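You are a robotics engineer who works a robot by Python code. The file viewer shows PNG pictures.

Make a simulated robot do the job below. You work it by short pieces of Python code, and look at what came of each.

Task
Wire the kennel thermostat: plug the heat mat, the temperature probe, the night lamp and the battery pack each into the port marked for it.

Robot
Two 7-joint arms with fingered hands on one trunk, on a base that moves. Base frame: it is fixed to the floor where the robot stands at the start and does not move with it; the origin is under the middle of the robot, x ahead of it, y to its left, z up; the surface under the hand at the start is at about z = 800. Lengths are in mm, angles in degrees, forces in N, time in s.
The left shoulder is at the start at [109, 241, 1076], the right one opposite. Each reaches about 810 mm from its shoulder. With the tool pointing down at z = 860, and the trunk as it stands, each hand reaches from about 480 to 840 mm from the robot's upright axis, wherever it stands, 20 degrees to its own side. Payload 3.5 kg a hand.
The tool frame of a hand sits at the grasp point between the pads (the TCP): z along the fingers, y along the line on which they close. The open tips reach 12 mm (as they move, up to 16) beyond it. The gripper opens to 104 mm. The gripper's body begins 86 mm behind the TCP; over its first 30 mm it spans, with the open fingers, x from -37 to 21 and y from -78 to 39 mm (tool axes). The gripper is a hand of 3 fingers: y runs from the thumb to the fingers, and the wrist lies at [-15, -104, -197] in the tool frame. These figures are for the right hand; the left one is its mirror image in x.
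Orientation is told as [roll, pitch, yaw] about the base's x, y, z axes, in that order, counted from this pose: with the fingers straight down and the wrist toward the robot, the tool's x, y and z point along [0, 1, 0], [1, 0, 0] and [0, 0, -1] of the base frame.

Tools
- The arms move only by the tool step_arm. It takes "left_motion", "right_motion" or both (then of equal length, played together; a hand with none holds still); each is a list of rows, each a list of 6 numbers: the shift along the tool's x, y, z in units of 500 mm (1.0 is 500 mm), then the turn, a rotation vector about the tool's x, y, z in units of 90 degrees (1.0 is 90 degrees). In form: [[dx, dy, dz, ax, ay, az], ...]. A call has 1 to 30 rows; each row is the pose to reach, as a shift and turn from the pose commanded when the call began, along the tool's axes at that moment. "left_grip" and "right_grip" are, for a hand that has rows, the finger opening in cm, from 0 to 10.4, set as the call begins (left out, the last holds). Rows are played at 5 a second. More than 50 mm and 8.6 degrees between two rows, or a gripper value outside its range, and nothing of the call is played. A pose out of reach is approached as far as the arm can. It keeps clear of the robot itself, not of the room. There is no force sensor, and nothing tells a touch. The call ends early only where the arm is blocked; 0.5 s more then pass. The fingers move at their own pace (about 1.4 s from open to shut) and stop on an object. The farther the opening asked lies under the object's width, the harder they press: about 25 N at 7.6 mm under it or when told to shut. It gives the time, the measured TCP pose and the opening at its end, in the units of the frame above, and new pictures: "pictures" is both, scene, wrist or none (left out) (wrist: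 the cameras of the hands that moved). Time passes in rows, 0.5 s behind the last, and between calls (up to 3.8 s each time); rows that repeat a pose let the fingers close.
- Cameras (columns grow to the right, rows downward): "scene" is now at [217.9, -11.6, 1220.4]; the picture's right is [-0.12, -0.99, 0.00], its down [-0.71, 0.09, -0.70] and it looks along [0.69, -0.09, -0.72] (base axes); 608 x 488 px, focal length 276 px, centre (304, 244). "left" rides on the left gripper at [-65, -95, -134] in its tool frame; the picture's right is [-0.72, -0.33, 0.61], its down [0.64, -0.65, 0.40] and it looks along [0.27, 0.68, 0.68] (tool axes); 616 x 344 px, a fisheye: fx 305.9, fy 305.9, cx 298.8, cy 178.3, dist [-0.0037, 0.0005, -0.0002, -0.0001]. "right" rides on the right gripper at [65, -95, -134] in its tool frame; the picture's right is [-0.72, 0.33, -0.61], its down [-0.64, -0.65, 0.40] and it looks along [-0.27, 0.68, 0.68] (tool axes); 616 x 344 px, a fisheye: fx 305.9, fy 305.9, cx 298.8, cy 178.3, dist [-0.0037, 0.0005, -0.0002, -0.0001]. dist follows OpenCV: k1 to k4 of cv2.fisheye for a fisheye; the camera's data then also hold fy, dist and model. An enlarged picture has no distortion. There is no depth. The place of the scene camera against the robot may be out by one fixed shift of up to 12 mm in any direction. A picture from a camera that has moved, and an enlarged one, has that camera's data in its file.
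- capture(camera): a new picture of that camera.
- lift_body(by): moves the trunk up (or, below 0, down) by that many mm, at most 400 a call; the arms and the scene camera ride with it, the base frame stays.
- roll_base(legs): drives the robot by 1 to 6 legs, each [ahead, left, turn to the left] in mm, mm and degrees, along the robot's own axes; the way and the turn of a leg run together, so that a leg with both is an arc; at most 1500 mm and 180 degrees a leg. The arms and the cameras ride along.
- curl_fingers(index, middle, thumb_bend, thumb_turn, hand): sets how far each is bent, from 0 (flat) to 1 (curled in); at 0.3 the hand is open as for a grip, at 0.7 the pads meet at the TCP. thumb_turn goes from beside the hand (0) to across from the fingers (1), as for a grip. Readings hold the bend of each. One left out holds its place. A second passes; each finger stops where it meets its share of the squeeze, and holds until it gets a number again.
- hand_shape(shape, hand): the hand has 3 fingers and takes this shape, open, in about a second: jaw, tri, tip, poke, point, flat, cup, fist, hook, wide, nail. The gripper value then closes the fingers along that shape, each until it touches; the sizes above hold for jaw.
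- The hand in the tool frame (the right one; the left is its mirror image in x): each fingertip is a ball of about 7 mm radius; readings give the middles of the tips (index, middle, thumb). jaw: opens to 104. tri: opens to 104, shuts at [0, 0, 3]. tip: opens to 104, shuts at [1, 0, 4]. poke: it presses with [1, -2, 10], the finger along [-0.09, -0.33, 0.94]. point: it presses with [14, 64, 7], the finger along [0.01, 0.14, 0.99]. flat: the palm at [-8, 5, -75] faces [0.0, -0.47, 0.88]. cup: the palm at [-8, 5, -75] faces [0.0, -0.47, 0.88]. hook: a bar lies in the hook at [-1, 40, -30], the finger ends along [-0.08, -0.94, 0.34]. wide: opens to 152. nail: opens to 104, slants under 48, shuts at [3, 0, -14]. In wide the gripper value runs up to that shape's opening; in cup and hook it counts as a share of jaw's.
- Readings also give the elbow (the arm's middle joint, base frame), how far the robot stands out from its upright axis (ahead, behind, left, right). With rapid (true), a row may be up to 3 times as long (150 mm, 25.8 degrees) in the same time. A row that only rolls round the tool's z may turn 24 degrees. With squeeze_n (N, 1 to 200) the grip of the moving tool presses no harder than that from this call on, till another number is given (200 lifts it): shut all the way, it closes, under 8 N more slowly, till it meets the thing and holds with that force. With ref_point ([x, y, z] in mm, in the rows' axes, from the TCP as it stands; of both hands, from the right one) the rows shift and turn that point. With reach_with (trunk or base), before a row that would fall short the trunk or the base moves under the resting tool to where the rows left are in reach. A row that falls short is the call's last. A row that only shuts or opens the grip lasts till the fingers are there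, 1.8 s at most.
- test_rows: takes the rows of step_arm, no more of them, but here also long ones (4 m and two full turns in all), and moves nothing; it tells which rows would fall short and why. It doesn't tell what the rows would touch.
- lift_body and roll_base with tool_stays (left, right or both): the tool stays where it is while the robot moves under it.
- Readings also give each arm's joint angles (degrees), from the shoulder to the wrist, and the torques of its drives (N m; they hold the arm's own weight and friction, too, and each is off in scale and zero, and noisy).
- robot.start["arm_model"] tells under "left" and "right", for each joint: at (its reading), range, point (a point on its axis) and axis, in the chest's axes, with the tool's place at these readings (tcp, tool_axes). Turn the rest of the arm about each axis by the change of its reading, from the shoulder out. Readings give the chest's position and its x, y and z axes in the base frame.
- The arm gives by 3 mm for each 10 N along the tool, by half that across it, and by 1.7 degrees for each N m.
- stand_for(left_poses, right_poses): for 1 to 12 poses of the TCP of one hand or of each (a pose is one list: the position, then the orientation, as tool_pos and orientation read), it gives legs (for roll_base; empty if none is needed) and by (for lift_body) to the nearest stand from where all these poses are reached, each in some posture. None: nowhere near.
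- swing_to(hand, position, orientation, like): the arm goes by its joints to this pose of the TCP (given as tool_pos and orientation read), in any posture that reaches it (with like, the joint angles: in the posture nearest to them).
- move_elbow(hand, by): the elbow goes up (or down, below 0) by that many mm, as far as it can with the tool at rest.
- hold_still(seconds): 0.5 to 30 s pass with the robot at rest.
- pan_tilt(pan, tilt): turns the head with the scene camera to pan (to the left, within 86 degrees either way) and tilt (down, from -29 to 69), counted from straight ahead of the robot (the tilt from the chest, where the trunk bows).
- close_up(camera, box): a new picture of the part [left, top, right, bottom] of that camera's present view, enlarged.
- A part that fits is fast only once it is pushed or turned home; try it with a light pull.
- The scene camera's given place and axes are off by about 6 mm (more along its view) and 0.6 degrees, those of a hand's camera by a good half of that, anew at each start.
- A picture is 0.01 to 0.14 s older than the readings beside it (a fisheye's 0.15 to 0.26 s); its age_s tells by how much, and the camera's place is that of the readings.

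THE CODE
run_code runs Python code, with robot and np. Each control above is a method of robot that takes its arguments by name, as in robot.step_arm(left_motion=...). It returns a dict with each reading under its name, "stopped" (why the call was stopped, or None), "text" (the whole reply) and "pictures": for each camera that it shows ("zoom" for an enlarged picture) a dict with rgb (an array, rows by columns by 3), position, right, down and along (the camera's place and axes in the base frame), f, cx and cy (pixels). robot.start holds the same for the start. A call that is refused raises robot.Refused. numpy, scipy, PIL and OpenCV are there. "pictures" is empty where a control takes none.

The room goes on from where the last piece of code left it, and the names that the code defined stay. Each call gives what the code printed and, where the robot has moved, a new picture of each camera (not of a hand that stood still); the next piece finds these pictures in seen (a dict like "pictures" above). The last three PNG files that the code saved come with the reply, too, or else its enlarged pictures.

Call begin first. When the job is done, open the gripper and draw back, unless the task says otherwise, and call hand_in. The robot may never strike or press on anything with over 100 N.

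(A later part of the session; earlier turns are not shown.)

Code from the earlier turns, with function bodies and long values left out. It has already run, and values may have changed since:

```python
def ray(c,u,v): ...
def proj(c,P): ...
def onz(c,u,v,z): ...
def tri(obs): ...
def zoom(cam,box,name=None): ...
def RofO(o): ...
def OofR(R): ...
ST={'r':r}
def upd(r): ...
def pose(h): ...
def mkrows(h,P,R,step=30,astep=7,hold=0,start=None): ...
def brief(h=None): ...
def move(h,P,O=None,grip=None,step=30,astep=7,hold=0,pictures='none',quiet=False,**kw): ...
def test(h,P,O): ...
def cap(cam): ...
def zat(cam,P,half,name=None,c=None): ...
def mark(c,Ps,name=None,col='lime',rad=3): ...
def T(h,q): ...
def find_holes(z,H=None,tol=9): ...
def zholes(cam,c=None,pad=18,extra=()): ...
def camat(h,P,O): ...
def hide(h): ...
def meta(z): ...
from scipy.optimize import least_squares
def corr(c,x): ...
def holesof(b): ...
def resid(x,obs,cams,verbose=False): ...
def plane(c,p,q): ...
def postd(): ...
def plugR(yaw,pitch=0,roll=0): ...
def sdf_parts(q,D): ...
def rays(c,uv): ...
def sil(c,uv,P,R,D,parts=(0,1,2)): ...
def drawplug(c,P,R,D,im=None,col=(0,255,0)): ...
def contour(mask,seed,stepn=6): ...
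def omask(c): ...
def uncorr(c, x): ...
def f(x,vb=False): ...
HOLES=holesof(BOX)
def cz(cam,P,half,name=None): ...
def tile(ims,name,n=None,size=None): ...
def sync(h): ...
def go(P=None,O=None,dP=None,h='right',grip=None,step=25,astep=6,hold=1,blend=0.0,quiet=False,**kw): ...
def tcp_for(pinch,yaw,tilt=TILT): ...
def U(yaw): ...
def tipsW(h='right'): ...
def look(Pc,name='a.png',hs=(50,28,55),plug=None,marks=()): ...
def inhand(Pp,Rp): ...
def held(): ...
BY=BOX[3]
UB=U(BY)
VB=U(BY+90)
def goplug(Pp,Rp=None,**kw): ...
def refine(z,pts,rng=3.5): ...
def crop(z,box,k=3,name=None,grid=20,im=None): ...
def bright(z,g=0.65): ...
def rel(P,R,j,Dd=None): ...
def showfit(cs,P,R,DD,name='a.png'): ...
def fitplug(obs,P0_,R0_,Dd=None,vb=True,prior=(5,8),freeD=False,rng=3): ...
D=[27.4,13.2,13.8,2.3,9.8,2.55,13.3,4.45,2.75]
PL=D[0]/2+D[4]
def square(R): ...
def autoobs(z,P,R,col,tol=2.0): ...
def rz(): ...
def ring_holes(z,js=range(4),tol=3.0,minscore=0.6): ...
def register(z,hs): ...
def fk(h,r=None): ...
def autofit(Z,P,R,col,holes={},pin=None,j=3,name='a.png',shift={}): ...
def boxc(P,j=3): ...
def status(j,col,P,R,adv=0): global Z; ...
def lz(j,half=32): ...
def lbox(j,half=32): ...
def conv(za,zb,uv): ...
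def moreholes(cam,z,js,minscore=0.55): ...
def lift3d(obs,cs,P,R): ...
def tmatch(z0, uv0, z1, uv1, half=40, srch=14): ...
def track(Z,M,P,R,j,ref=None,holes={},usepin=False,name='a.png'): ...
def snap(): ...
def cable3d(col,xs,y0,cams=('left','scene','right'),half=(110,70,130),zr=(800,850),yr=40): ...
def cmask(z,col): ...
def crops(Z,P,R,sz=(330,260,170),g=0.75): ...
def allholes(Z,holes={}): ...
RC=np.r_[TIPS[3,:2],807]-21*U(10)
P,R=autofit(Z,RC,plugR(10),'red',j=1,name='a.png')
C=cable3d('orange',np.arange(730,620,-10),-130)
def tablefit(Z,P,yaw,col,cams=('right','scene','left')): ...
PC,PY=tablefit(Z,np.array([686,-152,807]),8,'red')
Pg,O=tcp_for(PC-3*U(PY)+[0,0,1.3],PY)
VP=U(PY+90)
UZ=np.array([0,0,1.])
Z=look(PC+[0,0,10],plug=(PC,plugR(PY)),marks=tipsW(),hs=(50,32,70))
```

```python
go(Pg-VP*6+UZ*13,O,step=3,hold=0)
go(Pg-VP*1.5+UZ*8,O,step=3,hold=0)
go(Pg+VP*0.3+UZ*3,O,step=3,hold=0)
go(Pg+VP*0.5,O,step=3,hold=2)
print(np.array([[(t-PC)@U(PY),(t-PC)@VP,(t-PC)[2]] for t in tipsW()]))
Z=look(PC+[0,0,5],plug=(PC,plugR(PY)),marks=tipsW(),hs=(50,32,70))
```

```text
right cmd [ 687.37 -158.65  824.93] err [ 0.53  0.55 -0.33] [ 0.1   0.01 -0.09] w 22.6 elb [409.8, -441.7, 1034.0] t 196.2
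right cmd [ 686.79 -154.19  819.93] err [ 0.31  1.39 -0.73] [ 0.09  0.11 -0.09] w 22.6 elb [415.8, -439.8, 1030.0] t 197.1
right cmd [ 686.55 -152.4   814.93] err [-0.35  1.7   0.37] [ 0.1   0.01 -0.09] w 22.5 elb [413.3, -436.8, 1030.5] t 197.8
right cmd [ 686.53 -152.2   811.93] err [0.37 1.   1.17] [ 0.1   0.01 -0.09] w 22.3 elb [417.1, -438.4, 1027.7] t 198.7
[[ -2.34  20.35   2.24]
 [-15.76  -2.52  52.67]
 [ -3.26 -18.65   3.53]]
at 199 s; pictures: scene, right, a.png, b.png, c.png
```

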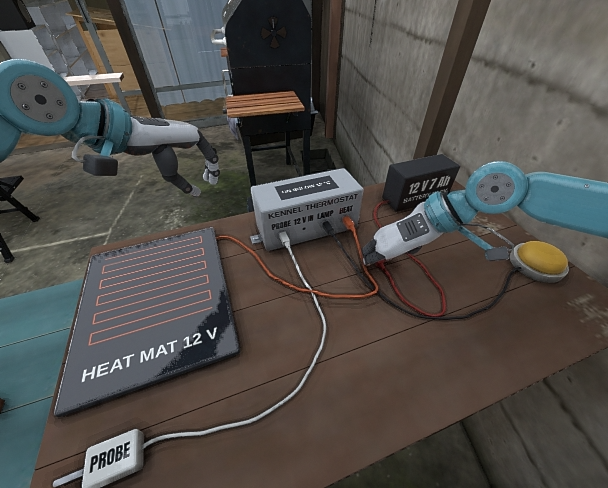

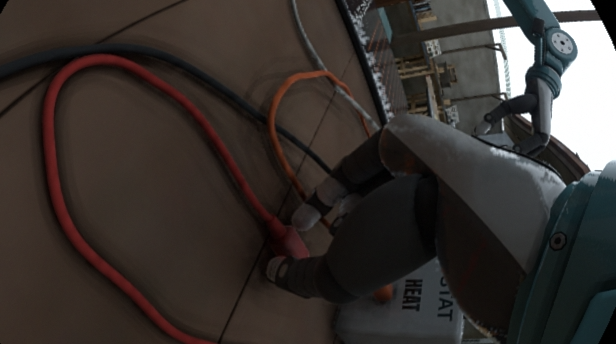

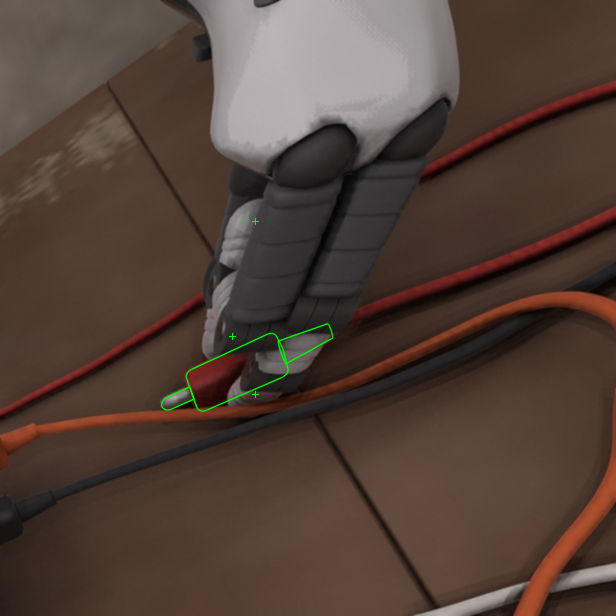

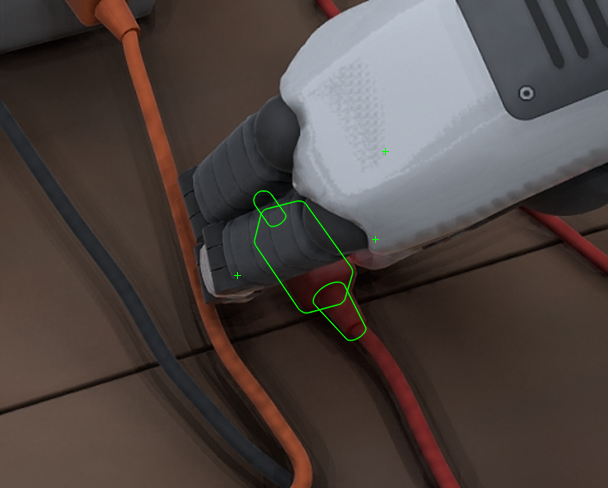

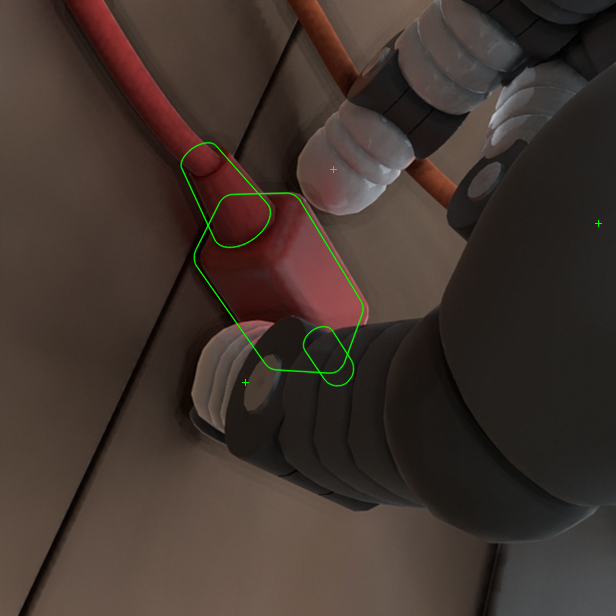

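```python
go(dP=-VP*0.6+[0,0,-0.5],grip=18,hold=2,squeeze_n=12)
r=go(grip=0,hold=6); print(r['right_fingertips'],r['right_bend'])
IH=inhand(PC,plugR(PY))
go(dP=-VP*5+[0,0,8],step=3)
go(dP=-VP*12+[0,0,25],step=6,hold=0)
go(dP=[0,0,60],step=12,hold=2)
Z=look(held()[0],plug=held(),hs=(60,60,70))
```

```text
right cmd [ 686.6  -152.8   811.43] err [-0.1   1.7   0.87] [ 0.1   0.01 -0.09] w 14.4 elb [416.0, -437.5, 1023.8] t 200.0
right cmd [ 686.6  -152.8   811.43] err [-0.1   1.9   0.87] [ 0.2   0.03 -0.09] w 11.5 elb [416.0, -437.5, 1023.8] t 201.8
[[1.3, 11.3, 4.6], [-9.0, -2.3, -58.6], [0.1, -13.2, 1.3]] [0.67, 1.0, 0.65, 1.0]
right cmd [ 687.26 -157.76  819.43] err [ 0.44  0.36 -0.13] [0.1  0.01 0.01] w 10.9 elb [412.8, -440.7, 1030.7] t 202.9
right cmd [ 688.82 -169.65  844.43] err [-0.42  1.45 -0.33] [ 0.1   0.01 -0.09] w 10.9 elb [404.2, -447.4, 1039.9] t 204.3
right cmd [ 688.82 -169.65  904.43] err [0.08 0.25 0.87] [ 0.09  0.11 -0.09] w 10.9 elb [408.6, -445.9, 1050.2] t 205.8
at 206 s; pictures: scene, right, a.png, b.png, c.png
```

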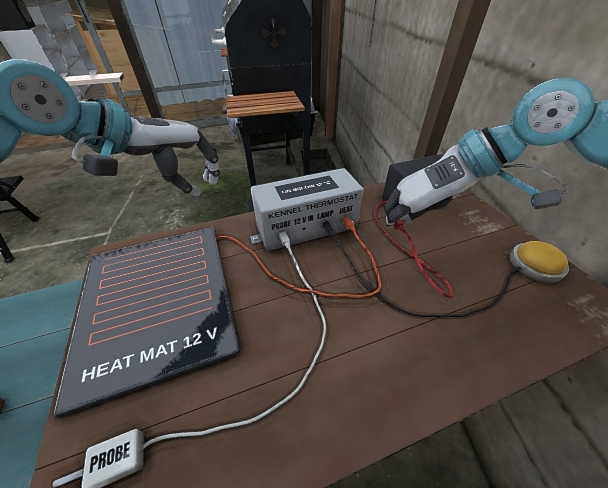

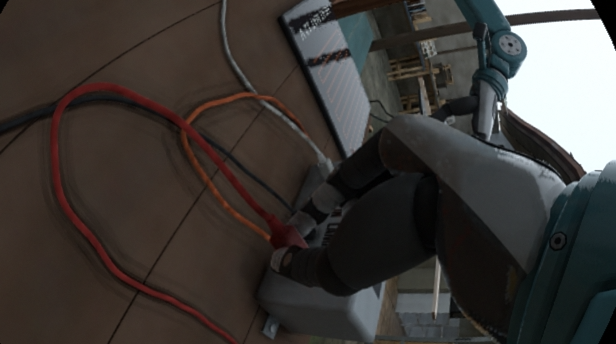

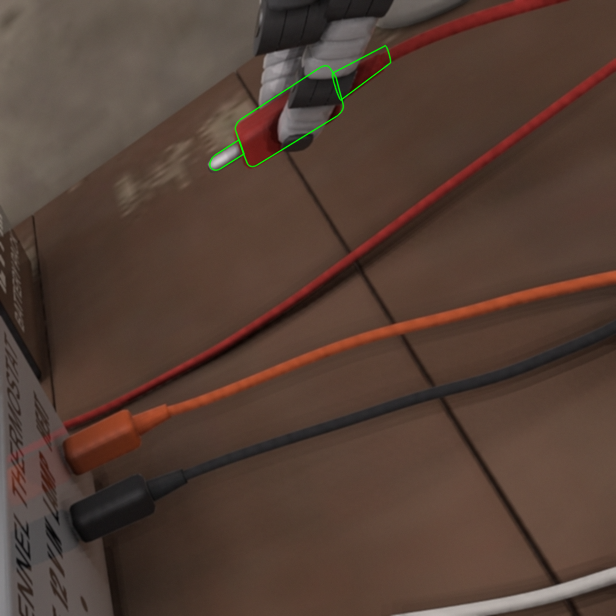

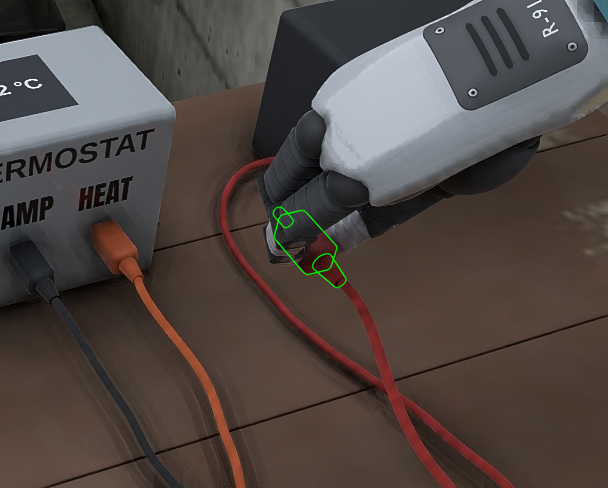

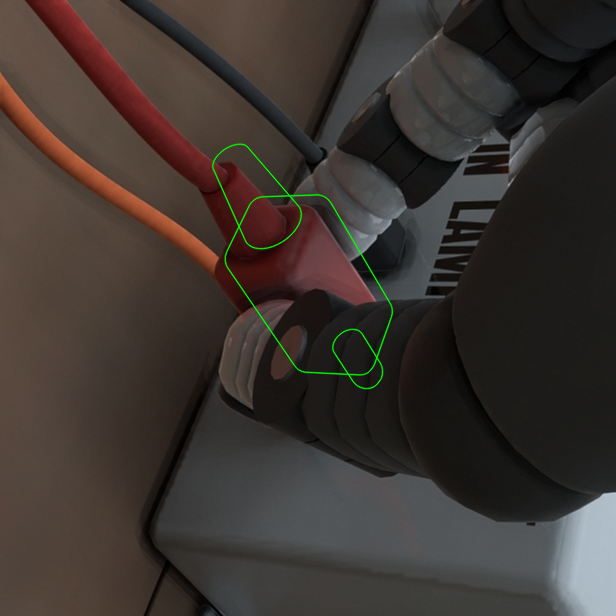

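```python
Hh=HOLES[1]
goplug(Hh-UB*(PL+40)+[0,0,65],plugR(BY),step=14,hold=1,blend=0.3)
goplug(Hh-UB*(PL+26),plugR(BY),step=8,hold=6,blend=0.3)
print(ST['r']['right_fingertips'])
Z=look(Hh-UB*32,marks=HOLES,hs=(50,45,70))
P,R=autofit(Z,*held(),'red',j=1); print(P-held()[0])
```

```text
right cmd [705.31 -33.61 908.88] err [-0.71  0.61  0.92] [ 0.38  0.16 -0.2 ] w 10.9 elb [504.1, -371.8, 1016.0] t 209.0
right cmd [719.12 -31.29 843.88] err [ 0.68  1.39 -0.58] [-0.02  0.1  -0.1 ] w 10.9 elb [499.4, -365.2, 993.3] t 212.0
[[1.3, 11.3, 4.6], [-7.7, -2.3, -58.1], [0.5, -13.5, 2.3]]
{'left': {1: [116.3, 392.5, 0.7]}, 'scene': {}, 'right': {}}
scene shifted (np.float64(0.0), np.float64(-1.0))
right shifted (np.float64(2.0), np.float64(-2.0))
sd [0.24 0.59 0.58 1.19 0.57 0.46] rms 2.1570288536279465
sd [0.23 0.56 0.55 1.15 0.58 0.42] rms 0.8598749218554784
sd [0.23 0.56 0.55 1.15 0.57 0.42] rms 0.6658660116876953
tip vs hole: along -25.65 left 0.44 up -0.94 | yaw err 1.3 pitch up 1.9 roll -3.0
[ 0.17 -0.44 -1.52]
at 212 s; pictures: scene, right, b.png, c.png, a.png
```

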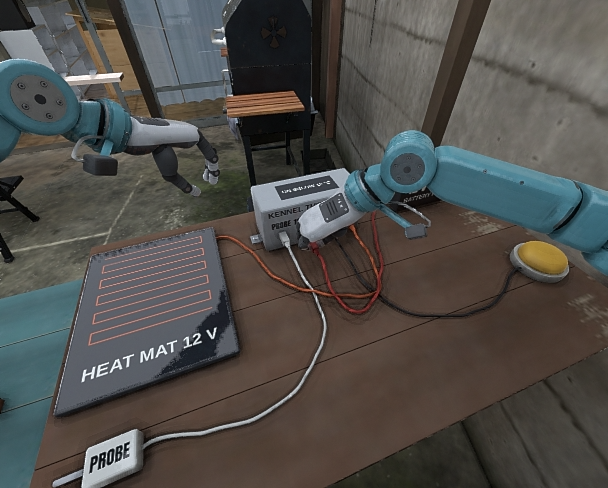

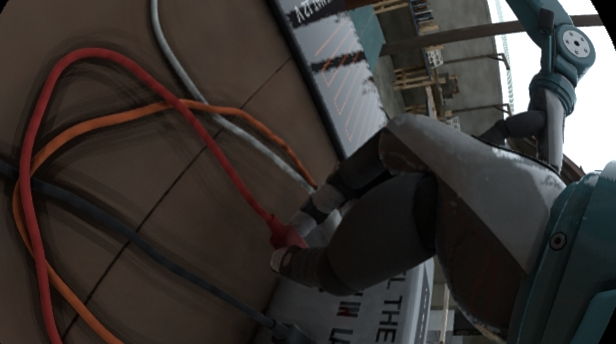

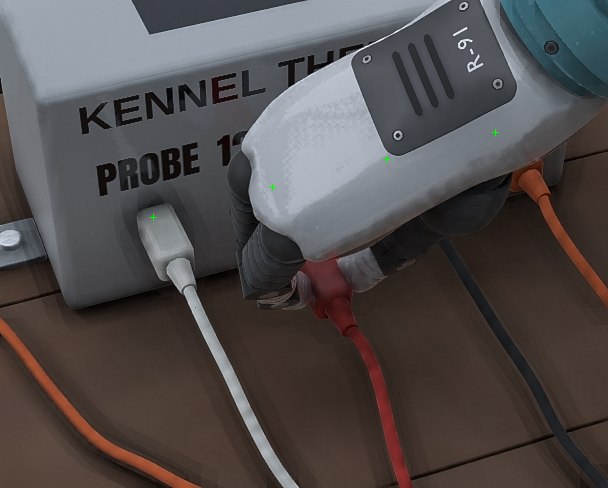

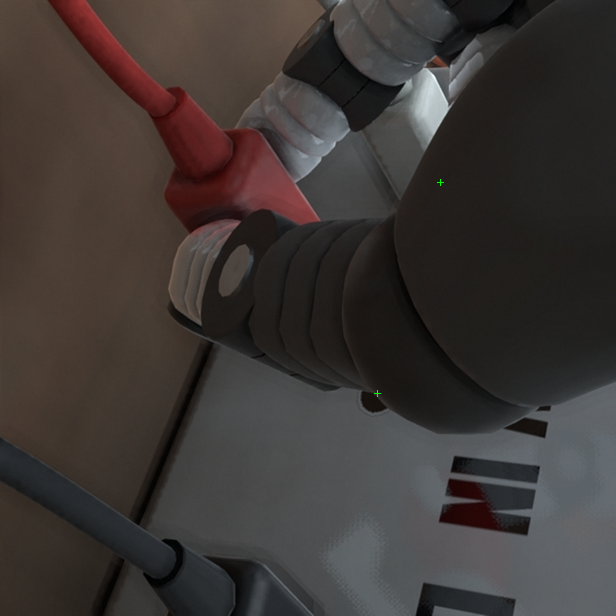

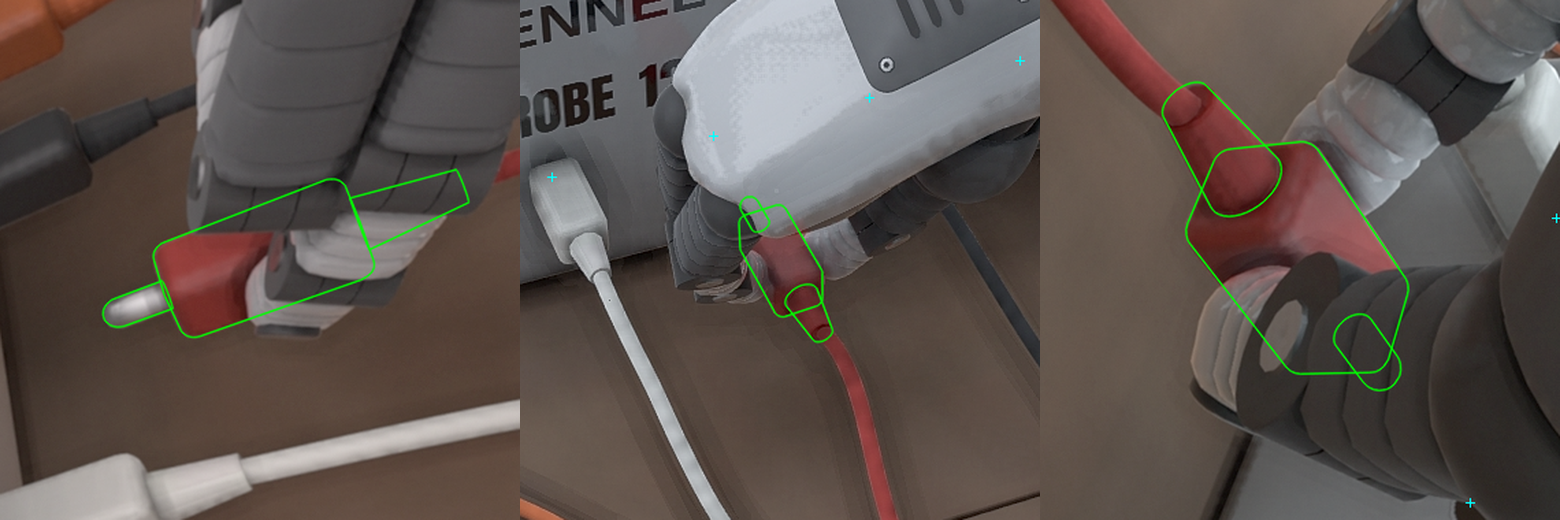

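```python
hr=ring_holes(Z['right'],[1],minscore=0.15); print(hr)
crop(Z['right'],(330,355,420,435),6,'b.png',im=bright(Z['right']),grid=10)
def pseudo(z,j): u,v=proj(z,HOLES[j]); return {j:(u-0.9,v-0.3,0)}
P,R=autofit(Z,P,R,'red',j=1,holes={'right':hr,'scene':pseudo(Z['scene'],1)}); print(P-held()[0])
```

```text
{1: (np.float64(378.0678762366628), np.float64(396.93134744137825), 0.44)}
{'left': {1: [116.3, 392.5, 0.7]}, 'scene': {1: [271.3, 187.5, 0.0]}, 'right': {1: [378.1, 396.9, 0.4]}}
sd [0.14 0.13 0.16 1.23 0.51 0.36] rms 2.192641412296808
sd [0.13 0.13 0.16 1.17 0.5  0.36] rms 0.904420660160766
sd [0.13 0.13 0.16 1.17 0.5  0.36] rms 0.6838983836859923
tip vs hole: along -25.62 left 0.09 up -1.40 | yaw err 0.9 pitch up 1.7 roll -3.1
[ 0.24 -0.62 -1.94]
at 212 s; pictures: b.png, a.png
```

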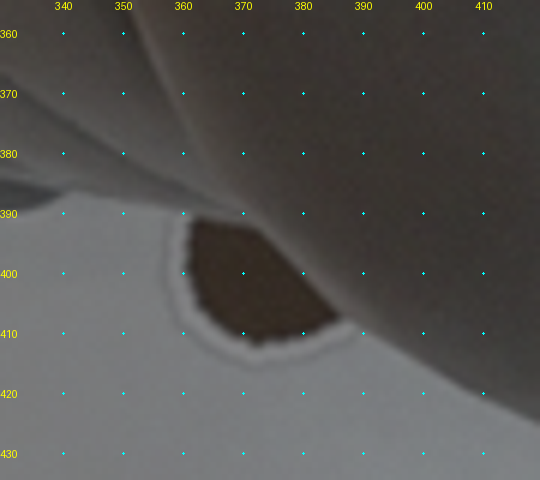

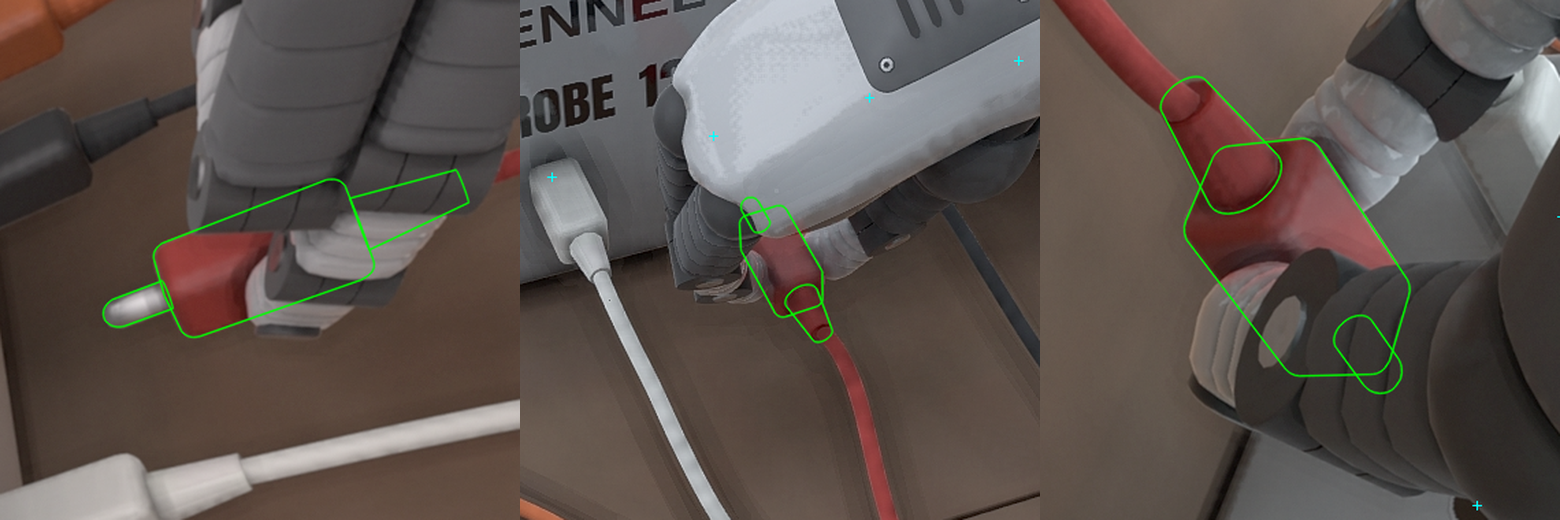

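```python
IH=inhand(P,R)
goplug(Hh-UB*(PL+3),square(R),step=4,astep=2,hold=4)
Z=look(Hh-UB*15,marks=HOLES,hs=(45,40,70))
P,R=autofit(Z,*held(),'red',j=1,holes={'scene':pseudo(Z['scene'],1)}); print(P-held()[0])
```

```text
right cmd [741.76 -26.76 845.96] err [ 0.34 -0.04  0.04] [0.11 0.05 0.32] w 10.9 elb [514.1, -351.5, 990.9] t 214.1
{'left': {1: [189.5, 364.6, 0.6]}, 'scene': {1: [286.0, 217.2, 0.0]}, 'right': {}}
right shifted (np.float64(0.0), np.float64(-1.0))
sd [0.19 0.19 0.29 1.17 0.48 0.37] rms 2.625811044568906
sd [0.18 0.18 0.26 1.13 0.38 0.28] rms 1.2885347994479508
sd [0.17 0.18 0.25 1.1  0.37 0.28] rms 0.7919625086714053
tip vs hole: along -2.74 left -1.35 up 0.51 | yaw err 0.3 pitch up 0.4 roll -2.1
[ 0.5  -1.43  0.35]
at 214 s; pictures: scene, right, b.png, c.png, a.png
```

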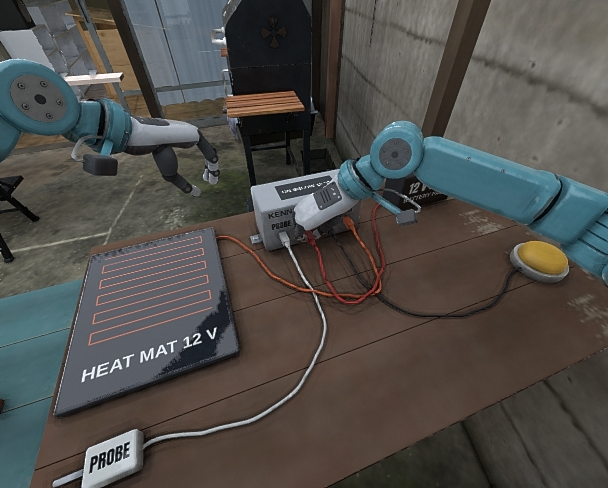

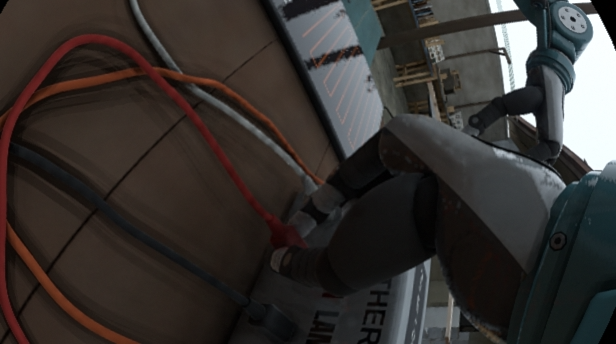

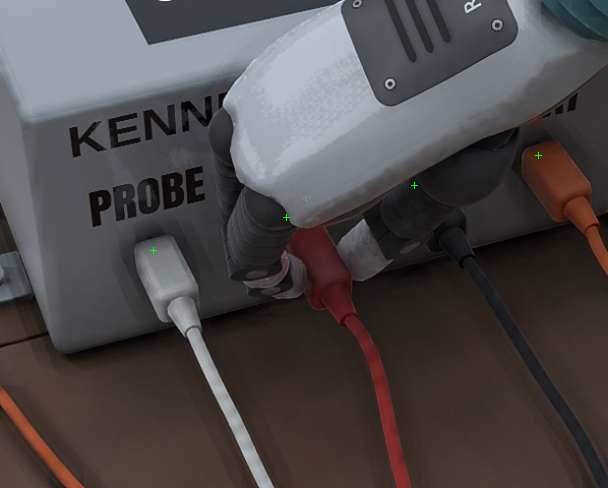

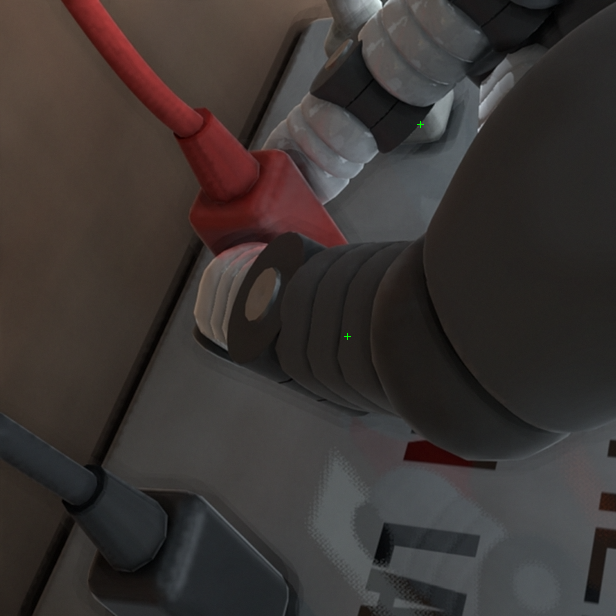

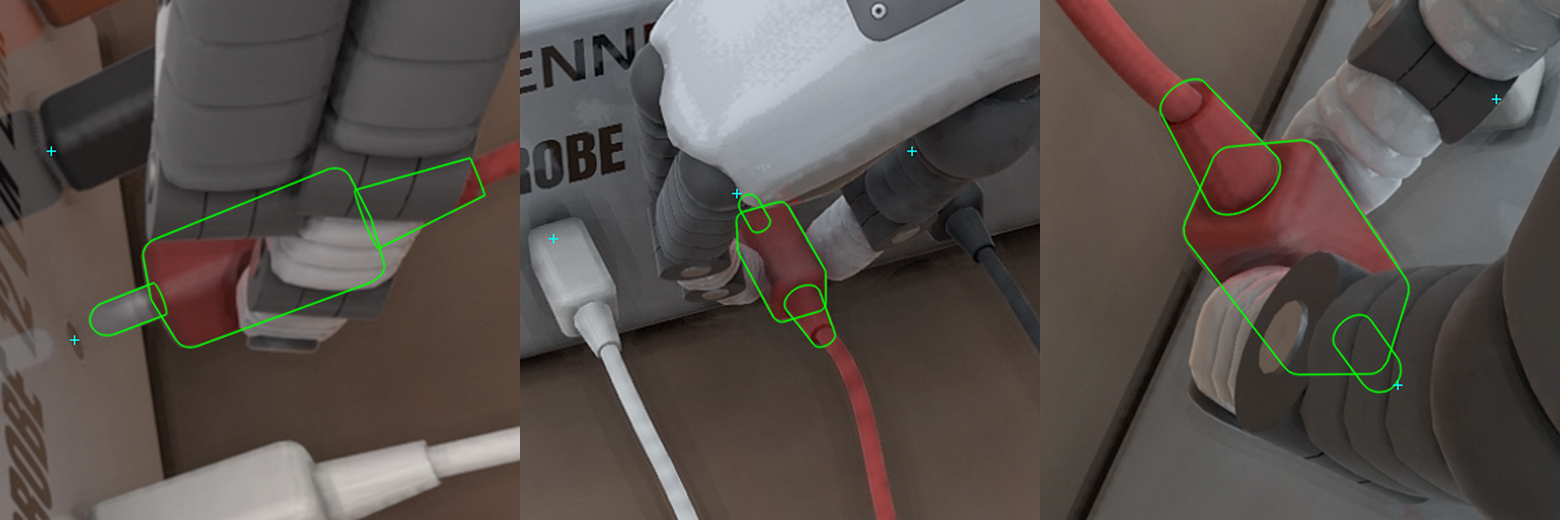

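```python
IH=inhand(P,R)
go(dP=VB*1.3+[0,0,-0.45],step=1,hold=4)
Z=look(Hh-UB*15,marks=HOLES,hs=(45,40,70))
P,R=autofit(Z,*held(),'red',j=1,holes={'scene':pseudo(Z['scene'],1)}); print(P-held()[0])
```

```text
right cmd [741.55 -25.48 845.51] err [-0.95 -0.82 -1.11] [0.11 0.05 0.32] w 10.9 elb [514.9, -350.5, 991.4] t 215.4
{'left': {1: [189.4, 364.7, 0.6]}, 'scene': {1: [285.6, 217.2, 0.0]}, 'right': {}}
right shifted (np.float64(-2.0), np.float64(0.0))
sd [0.17 0.19 0.28 1.24 0.43 0.29] rms 3.1102652877334775
sd [0.17 0.18 0.26 1.28 0.39 0.25] rms 1.4826328418137045
sd [0.17 0.18 0.26 1.35 0.39 0.24] rms 0.8977768886352719
tip vs hole: along -2.97 left -0.02 up -1.45 | yaw err 0.3 pitch up 0.4 roll -4.7
[-0.22 -0.01 -1.54]
at 215 s; pictures: scene, b.png, c.png, a.png
```

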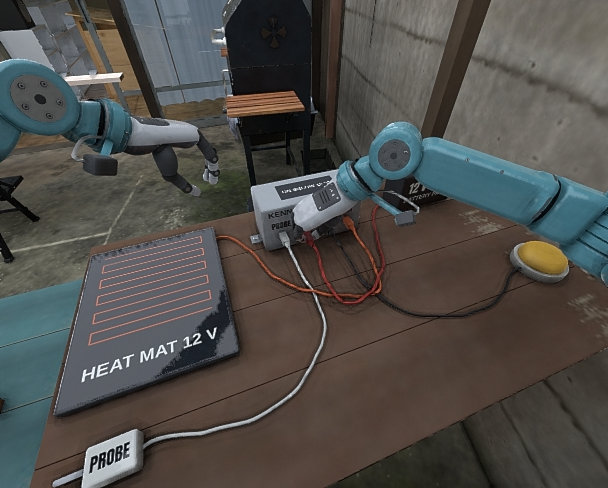

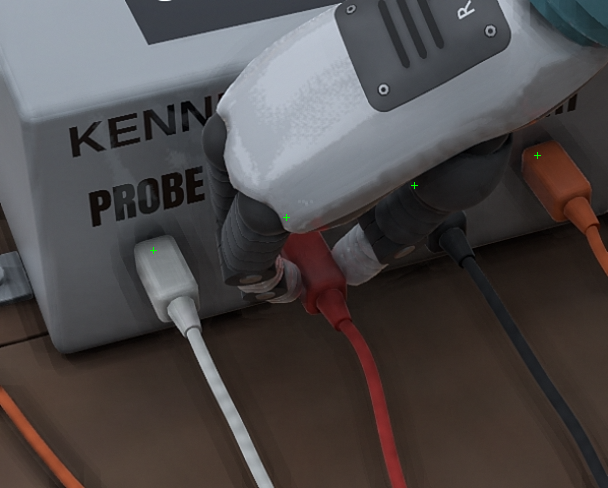

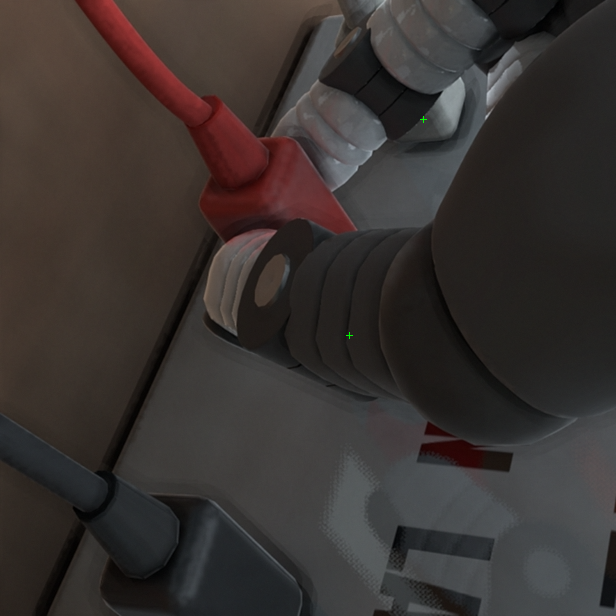

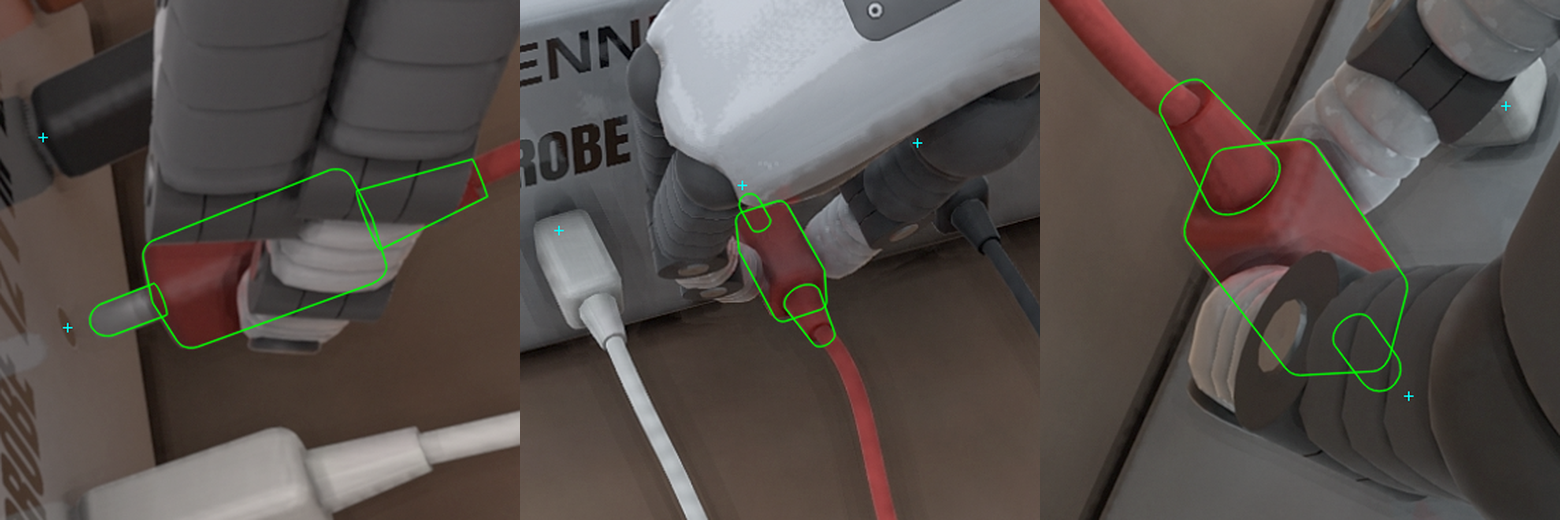

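```python
IH=inhand(P,R)
go(dP=[0,0,0.8]+UB*0.7,step=1,hold=4)
Z=look(Hh-UB*15,marks=HOLES,hs=(45,40,70))
P,R=autofit(Z,*held(),'red',j=1,holes={'scene':pseudo(Z['scene'],1)}); print(P-held()[0])
```

```text
right cmd [742.24 -25.37 846.31] err [-0.04  0.57 -0.11] [0.11 0.05 0.32] w 10.9 elb [514.0, -350.2, 989.7] t 216.7
{'left': {1: [189.5, 364.7, 0.7]}, 'scene': {1: [285.6, 217.1, 0.0]}, 'right': {}}
right shifted (np.float64(-2.0), np.float64(1.0))
sd [0.18 0.2  0.27 1.19 0.38 0.29] rms 2.5332490931872105
sd [0.17 0.18 0.25 1.26 0.36 0.26] rms 1.3440895682737217
sd [0.17 0.18 0.24 1.25 0.36 0.26] rms 1.0899654723289656
tip vs hole: along -2.32 left -0.22 up -0.26 | yaw err 0.2 pitch up 0.1 roll -3.3
[-0.03 -0.15  0.54]
at 217 s; pictures: scene, b.png, c.png, a.png
```

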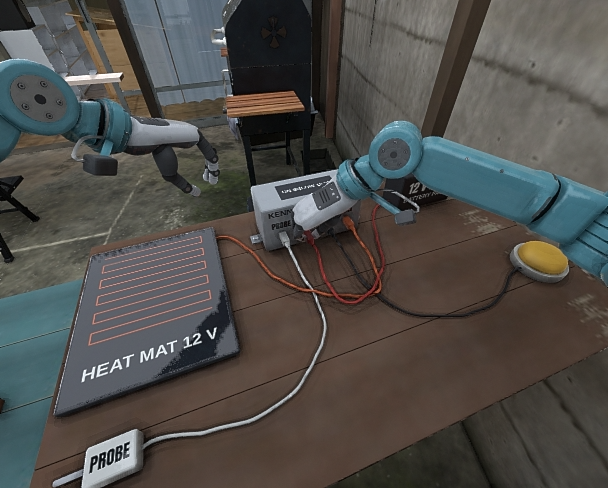

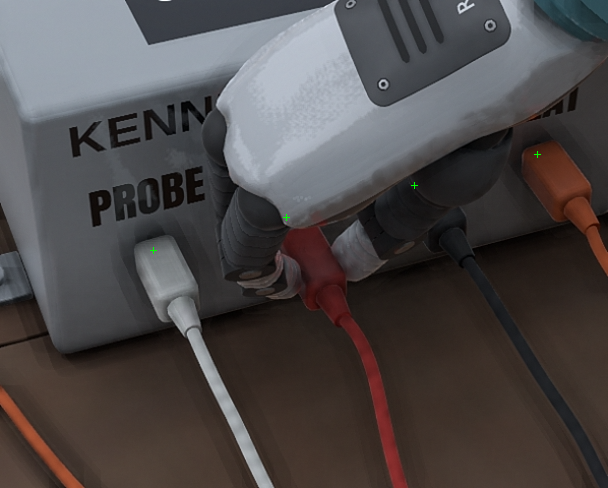

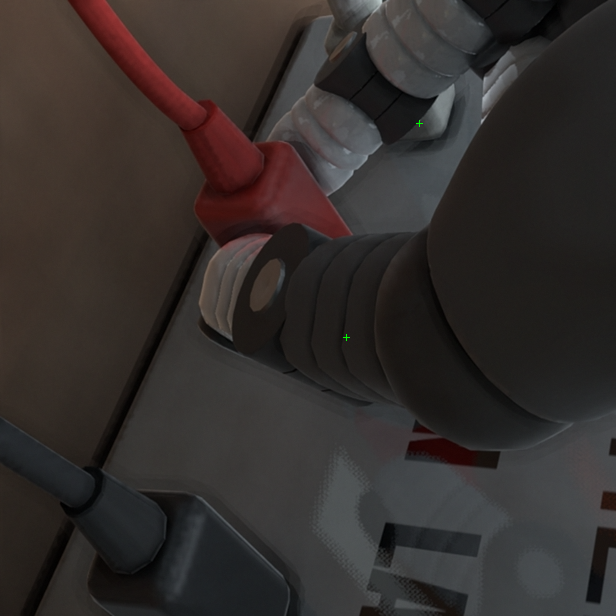

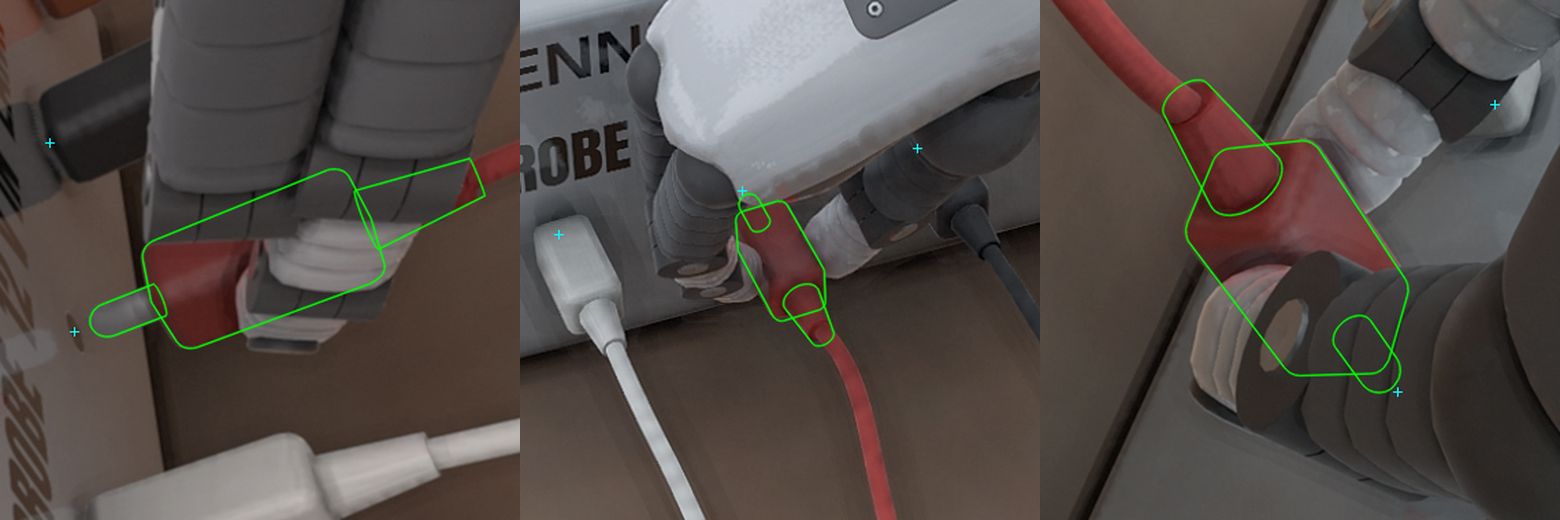

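```python
IH=inhand(P,R)
r=go(dP=UB*7.3,step=1.5,hold=3); print(r['right_joint torques'],r['right_fingertips'])
Z=look(Hh-UB*15,marks=HOLES,hs=(45,40,70))
FREE=[]
P,R=autofit(Z,held()[0]-2*UB,held()[1],'red',j=1,holes={'scene':pseudo(Z['scene'],1),'left':{1:tuple(proj(Z['left'],Hh)+[-2,0.5])+(0,)}}); print((P-held()[0])@UB)
```

```text
right cmd [749.44 -24.16 846.31] err [-2.64 -1.24  0.49] [0.11 0.05 0.32] w 10.0 elb [519.0, -345.9, 992.2] t 218.5
[10.66, 3.25, 7.92, 0.64, -0.18, 0.85, -0.22] [[1.3, 11.3, 4.6], [-7.3, -3.2, -59.3], [0.0, -12.4, 2.5]]
{'left': {1: [187.8, 365.0, 0.0]}, 'scene': {1: [285.6, 217.3, 0.0]}, 'right': {}}
right shifted (np.float64(-2.0), np.float64(2.0))
sd [0.24 0.18 0.28 1.29 0.38 0.26] rms 2.8726822170551713
sd [0.2  0.16 0.25 1.15 0.33 0.26] rms 1.4583576047238274
sd [0.18 0.16 0.24 1.09 0.32 0.24] rms 0.8895496029418578
tip vs hole: along 2.05 left -0.14 up -0.20 | yaw err -1.0 pitch up -2.9 roll -2.5
-2.8917265235551657
at 219 s; pictures: scene, right, b.png, c.png, a.png
```

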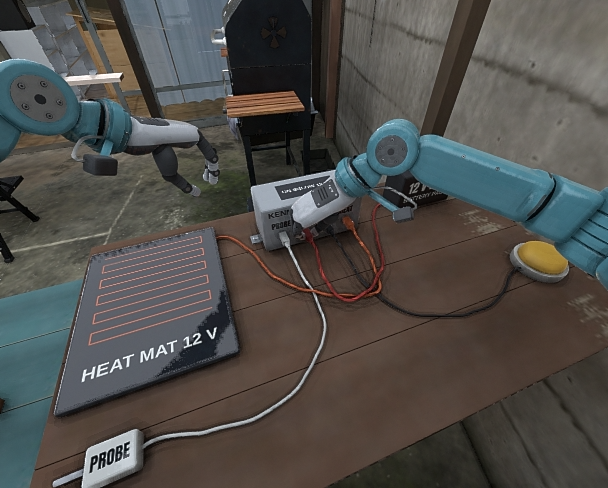

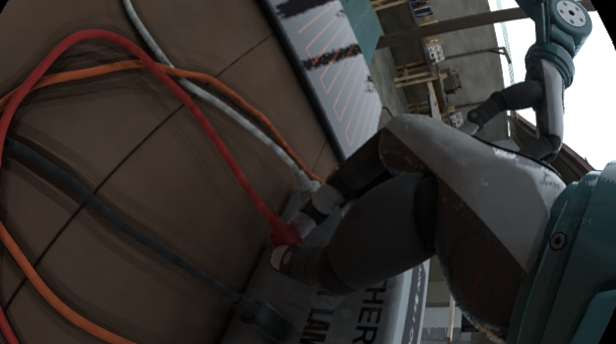

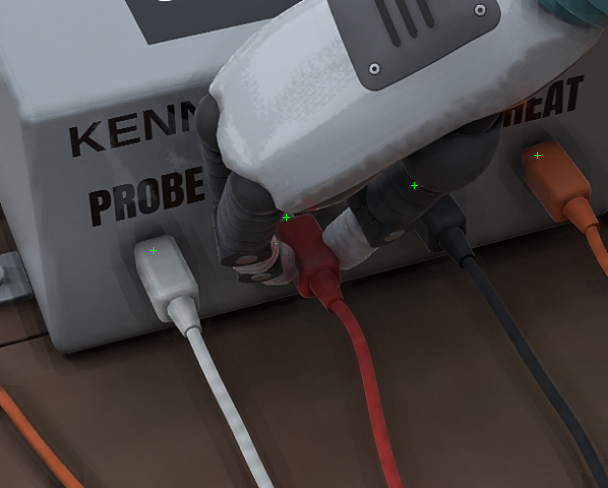

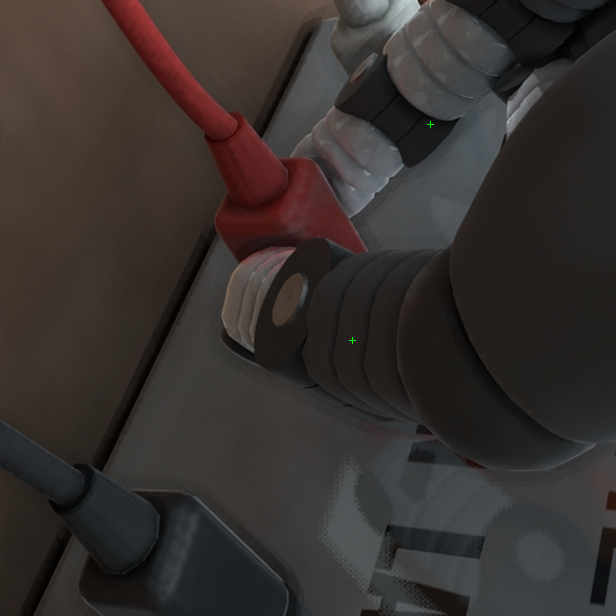

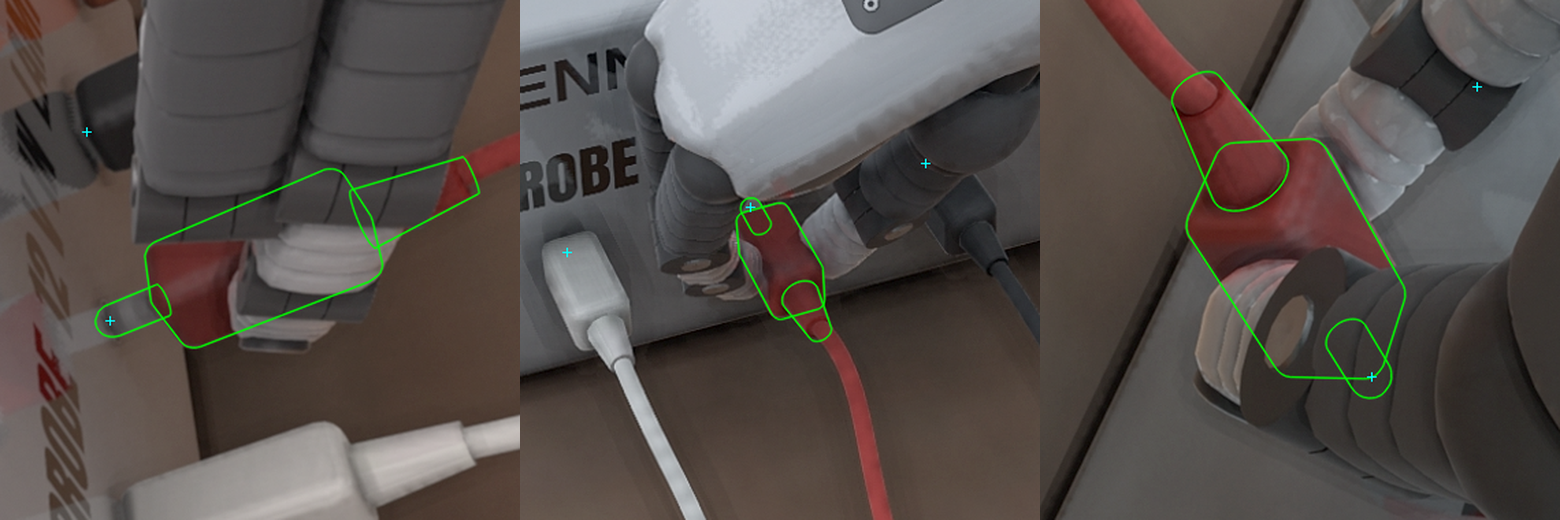

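```python
LB=lbox(1,38); ims=[]
go(dP=-VB*0.7+[0,0,-1.2],hold=3,grip=0,squeeze_n=19); snap()
for d,l in ((4,0.6),(4,0.4),(3.5,0)):
    r=go(dP=UB*d-VB*l,step=1,hold=3); print(r['right_joint torques'],r['right_fingertips']); snap()
Z=look(Hh-UB*15,marks=HOLES,hs=(50,36,70))
tile(ims,'a.png',size=400)
```

```text
right cmd [749.55 -24.85 845.11] err [-1.65 -0.95  0.29] [0.11 0.05 0.32] w 8.4 elb [518.2, -346.3, 991.6] t 219.4
right cmd [753.6  -24.78 845.11] err [-2.3  -0.22  0.79] [-0.01  0.14  0.42] w 8.4 elb [520.0, -343.5, 993.5] t 221.1
[11.45, 3.89, 8.61, -0.69, -1.14, 1.54, -0.38] [[1.3, 11.3, 4.6], [-7.3, -3.2, -59.3], [0.9, -10.5, 1.9]]
right cmd [757.61 -24.52 845.11] err [-2.41  0.22 -0.31] [-0.01  0.14  0.42] w 8.5 elb [520.9, -340.6, 990.8] t 222.8
[11.49, 3.66, 8.41, -0.81, -1.15, 1.4, -0.37] [[1.3, 11.3, 4.6], [-7.3, -3.2, -59.3], [-0.1, -10.7, 1.8]]
right cmd [761.06 -23.94 845.11] err [-4.26  0.34  1.19] [-0.14  0.32  0.32] w 8.1 elb [519.2, -342.5, 990.6] t 224.3
[12.79, 4.38, 9.33, -2.27, -2.2, 2.39, -0.61] [[0.3, 10.2, 4.6], [-7.3, -3.2, -59.3], [0.7, -12.4, 3.1]]
at 224 s; pictures: scene, right, b.png, c.png, a.png
```

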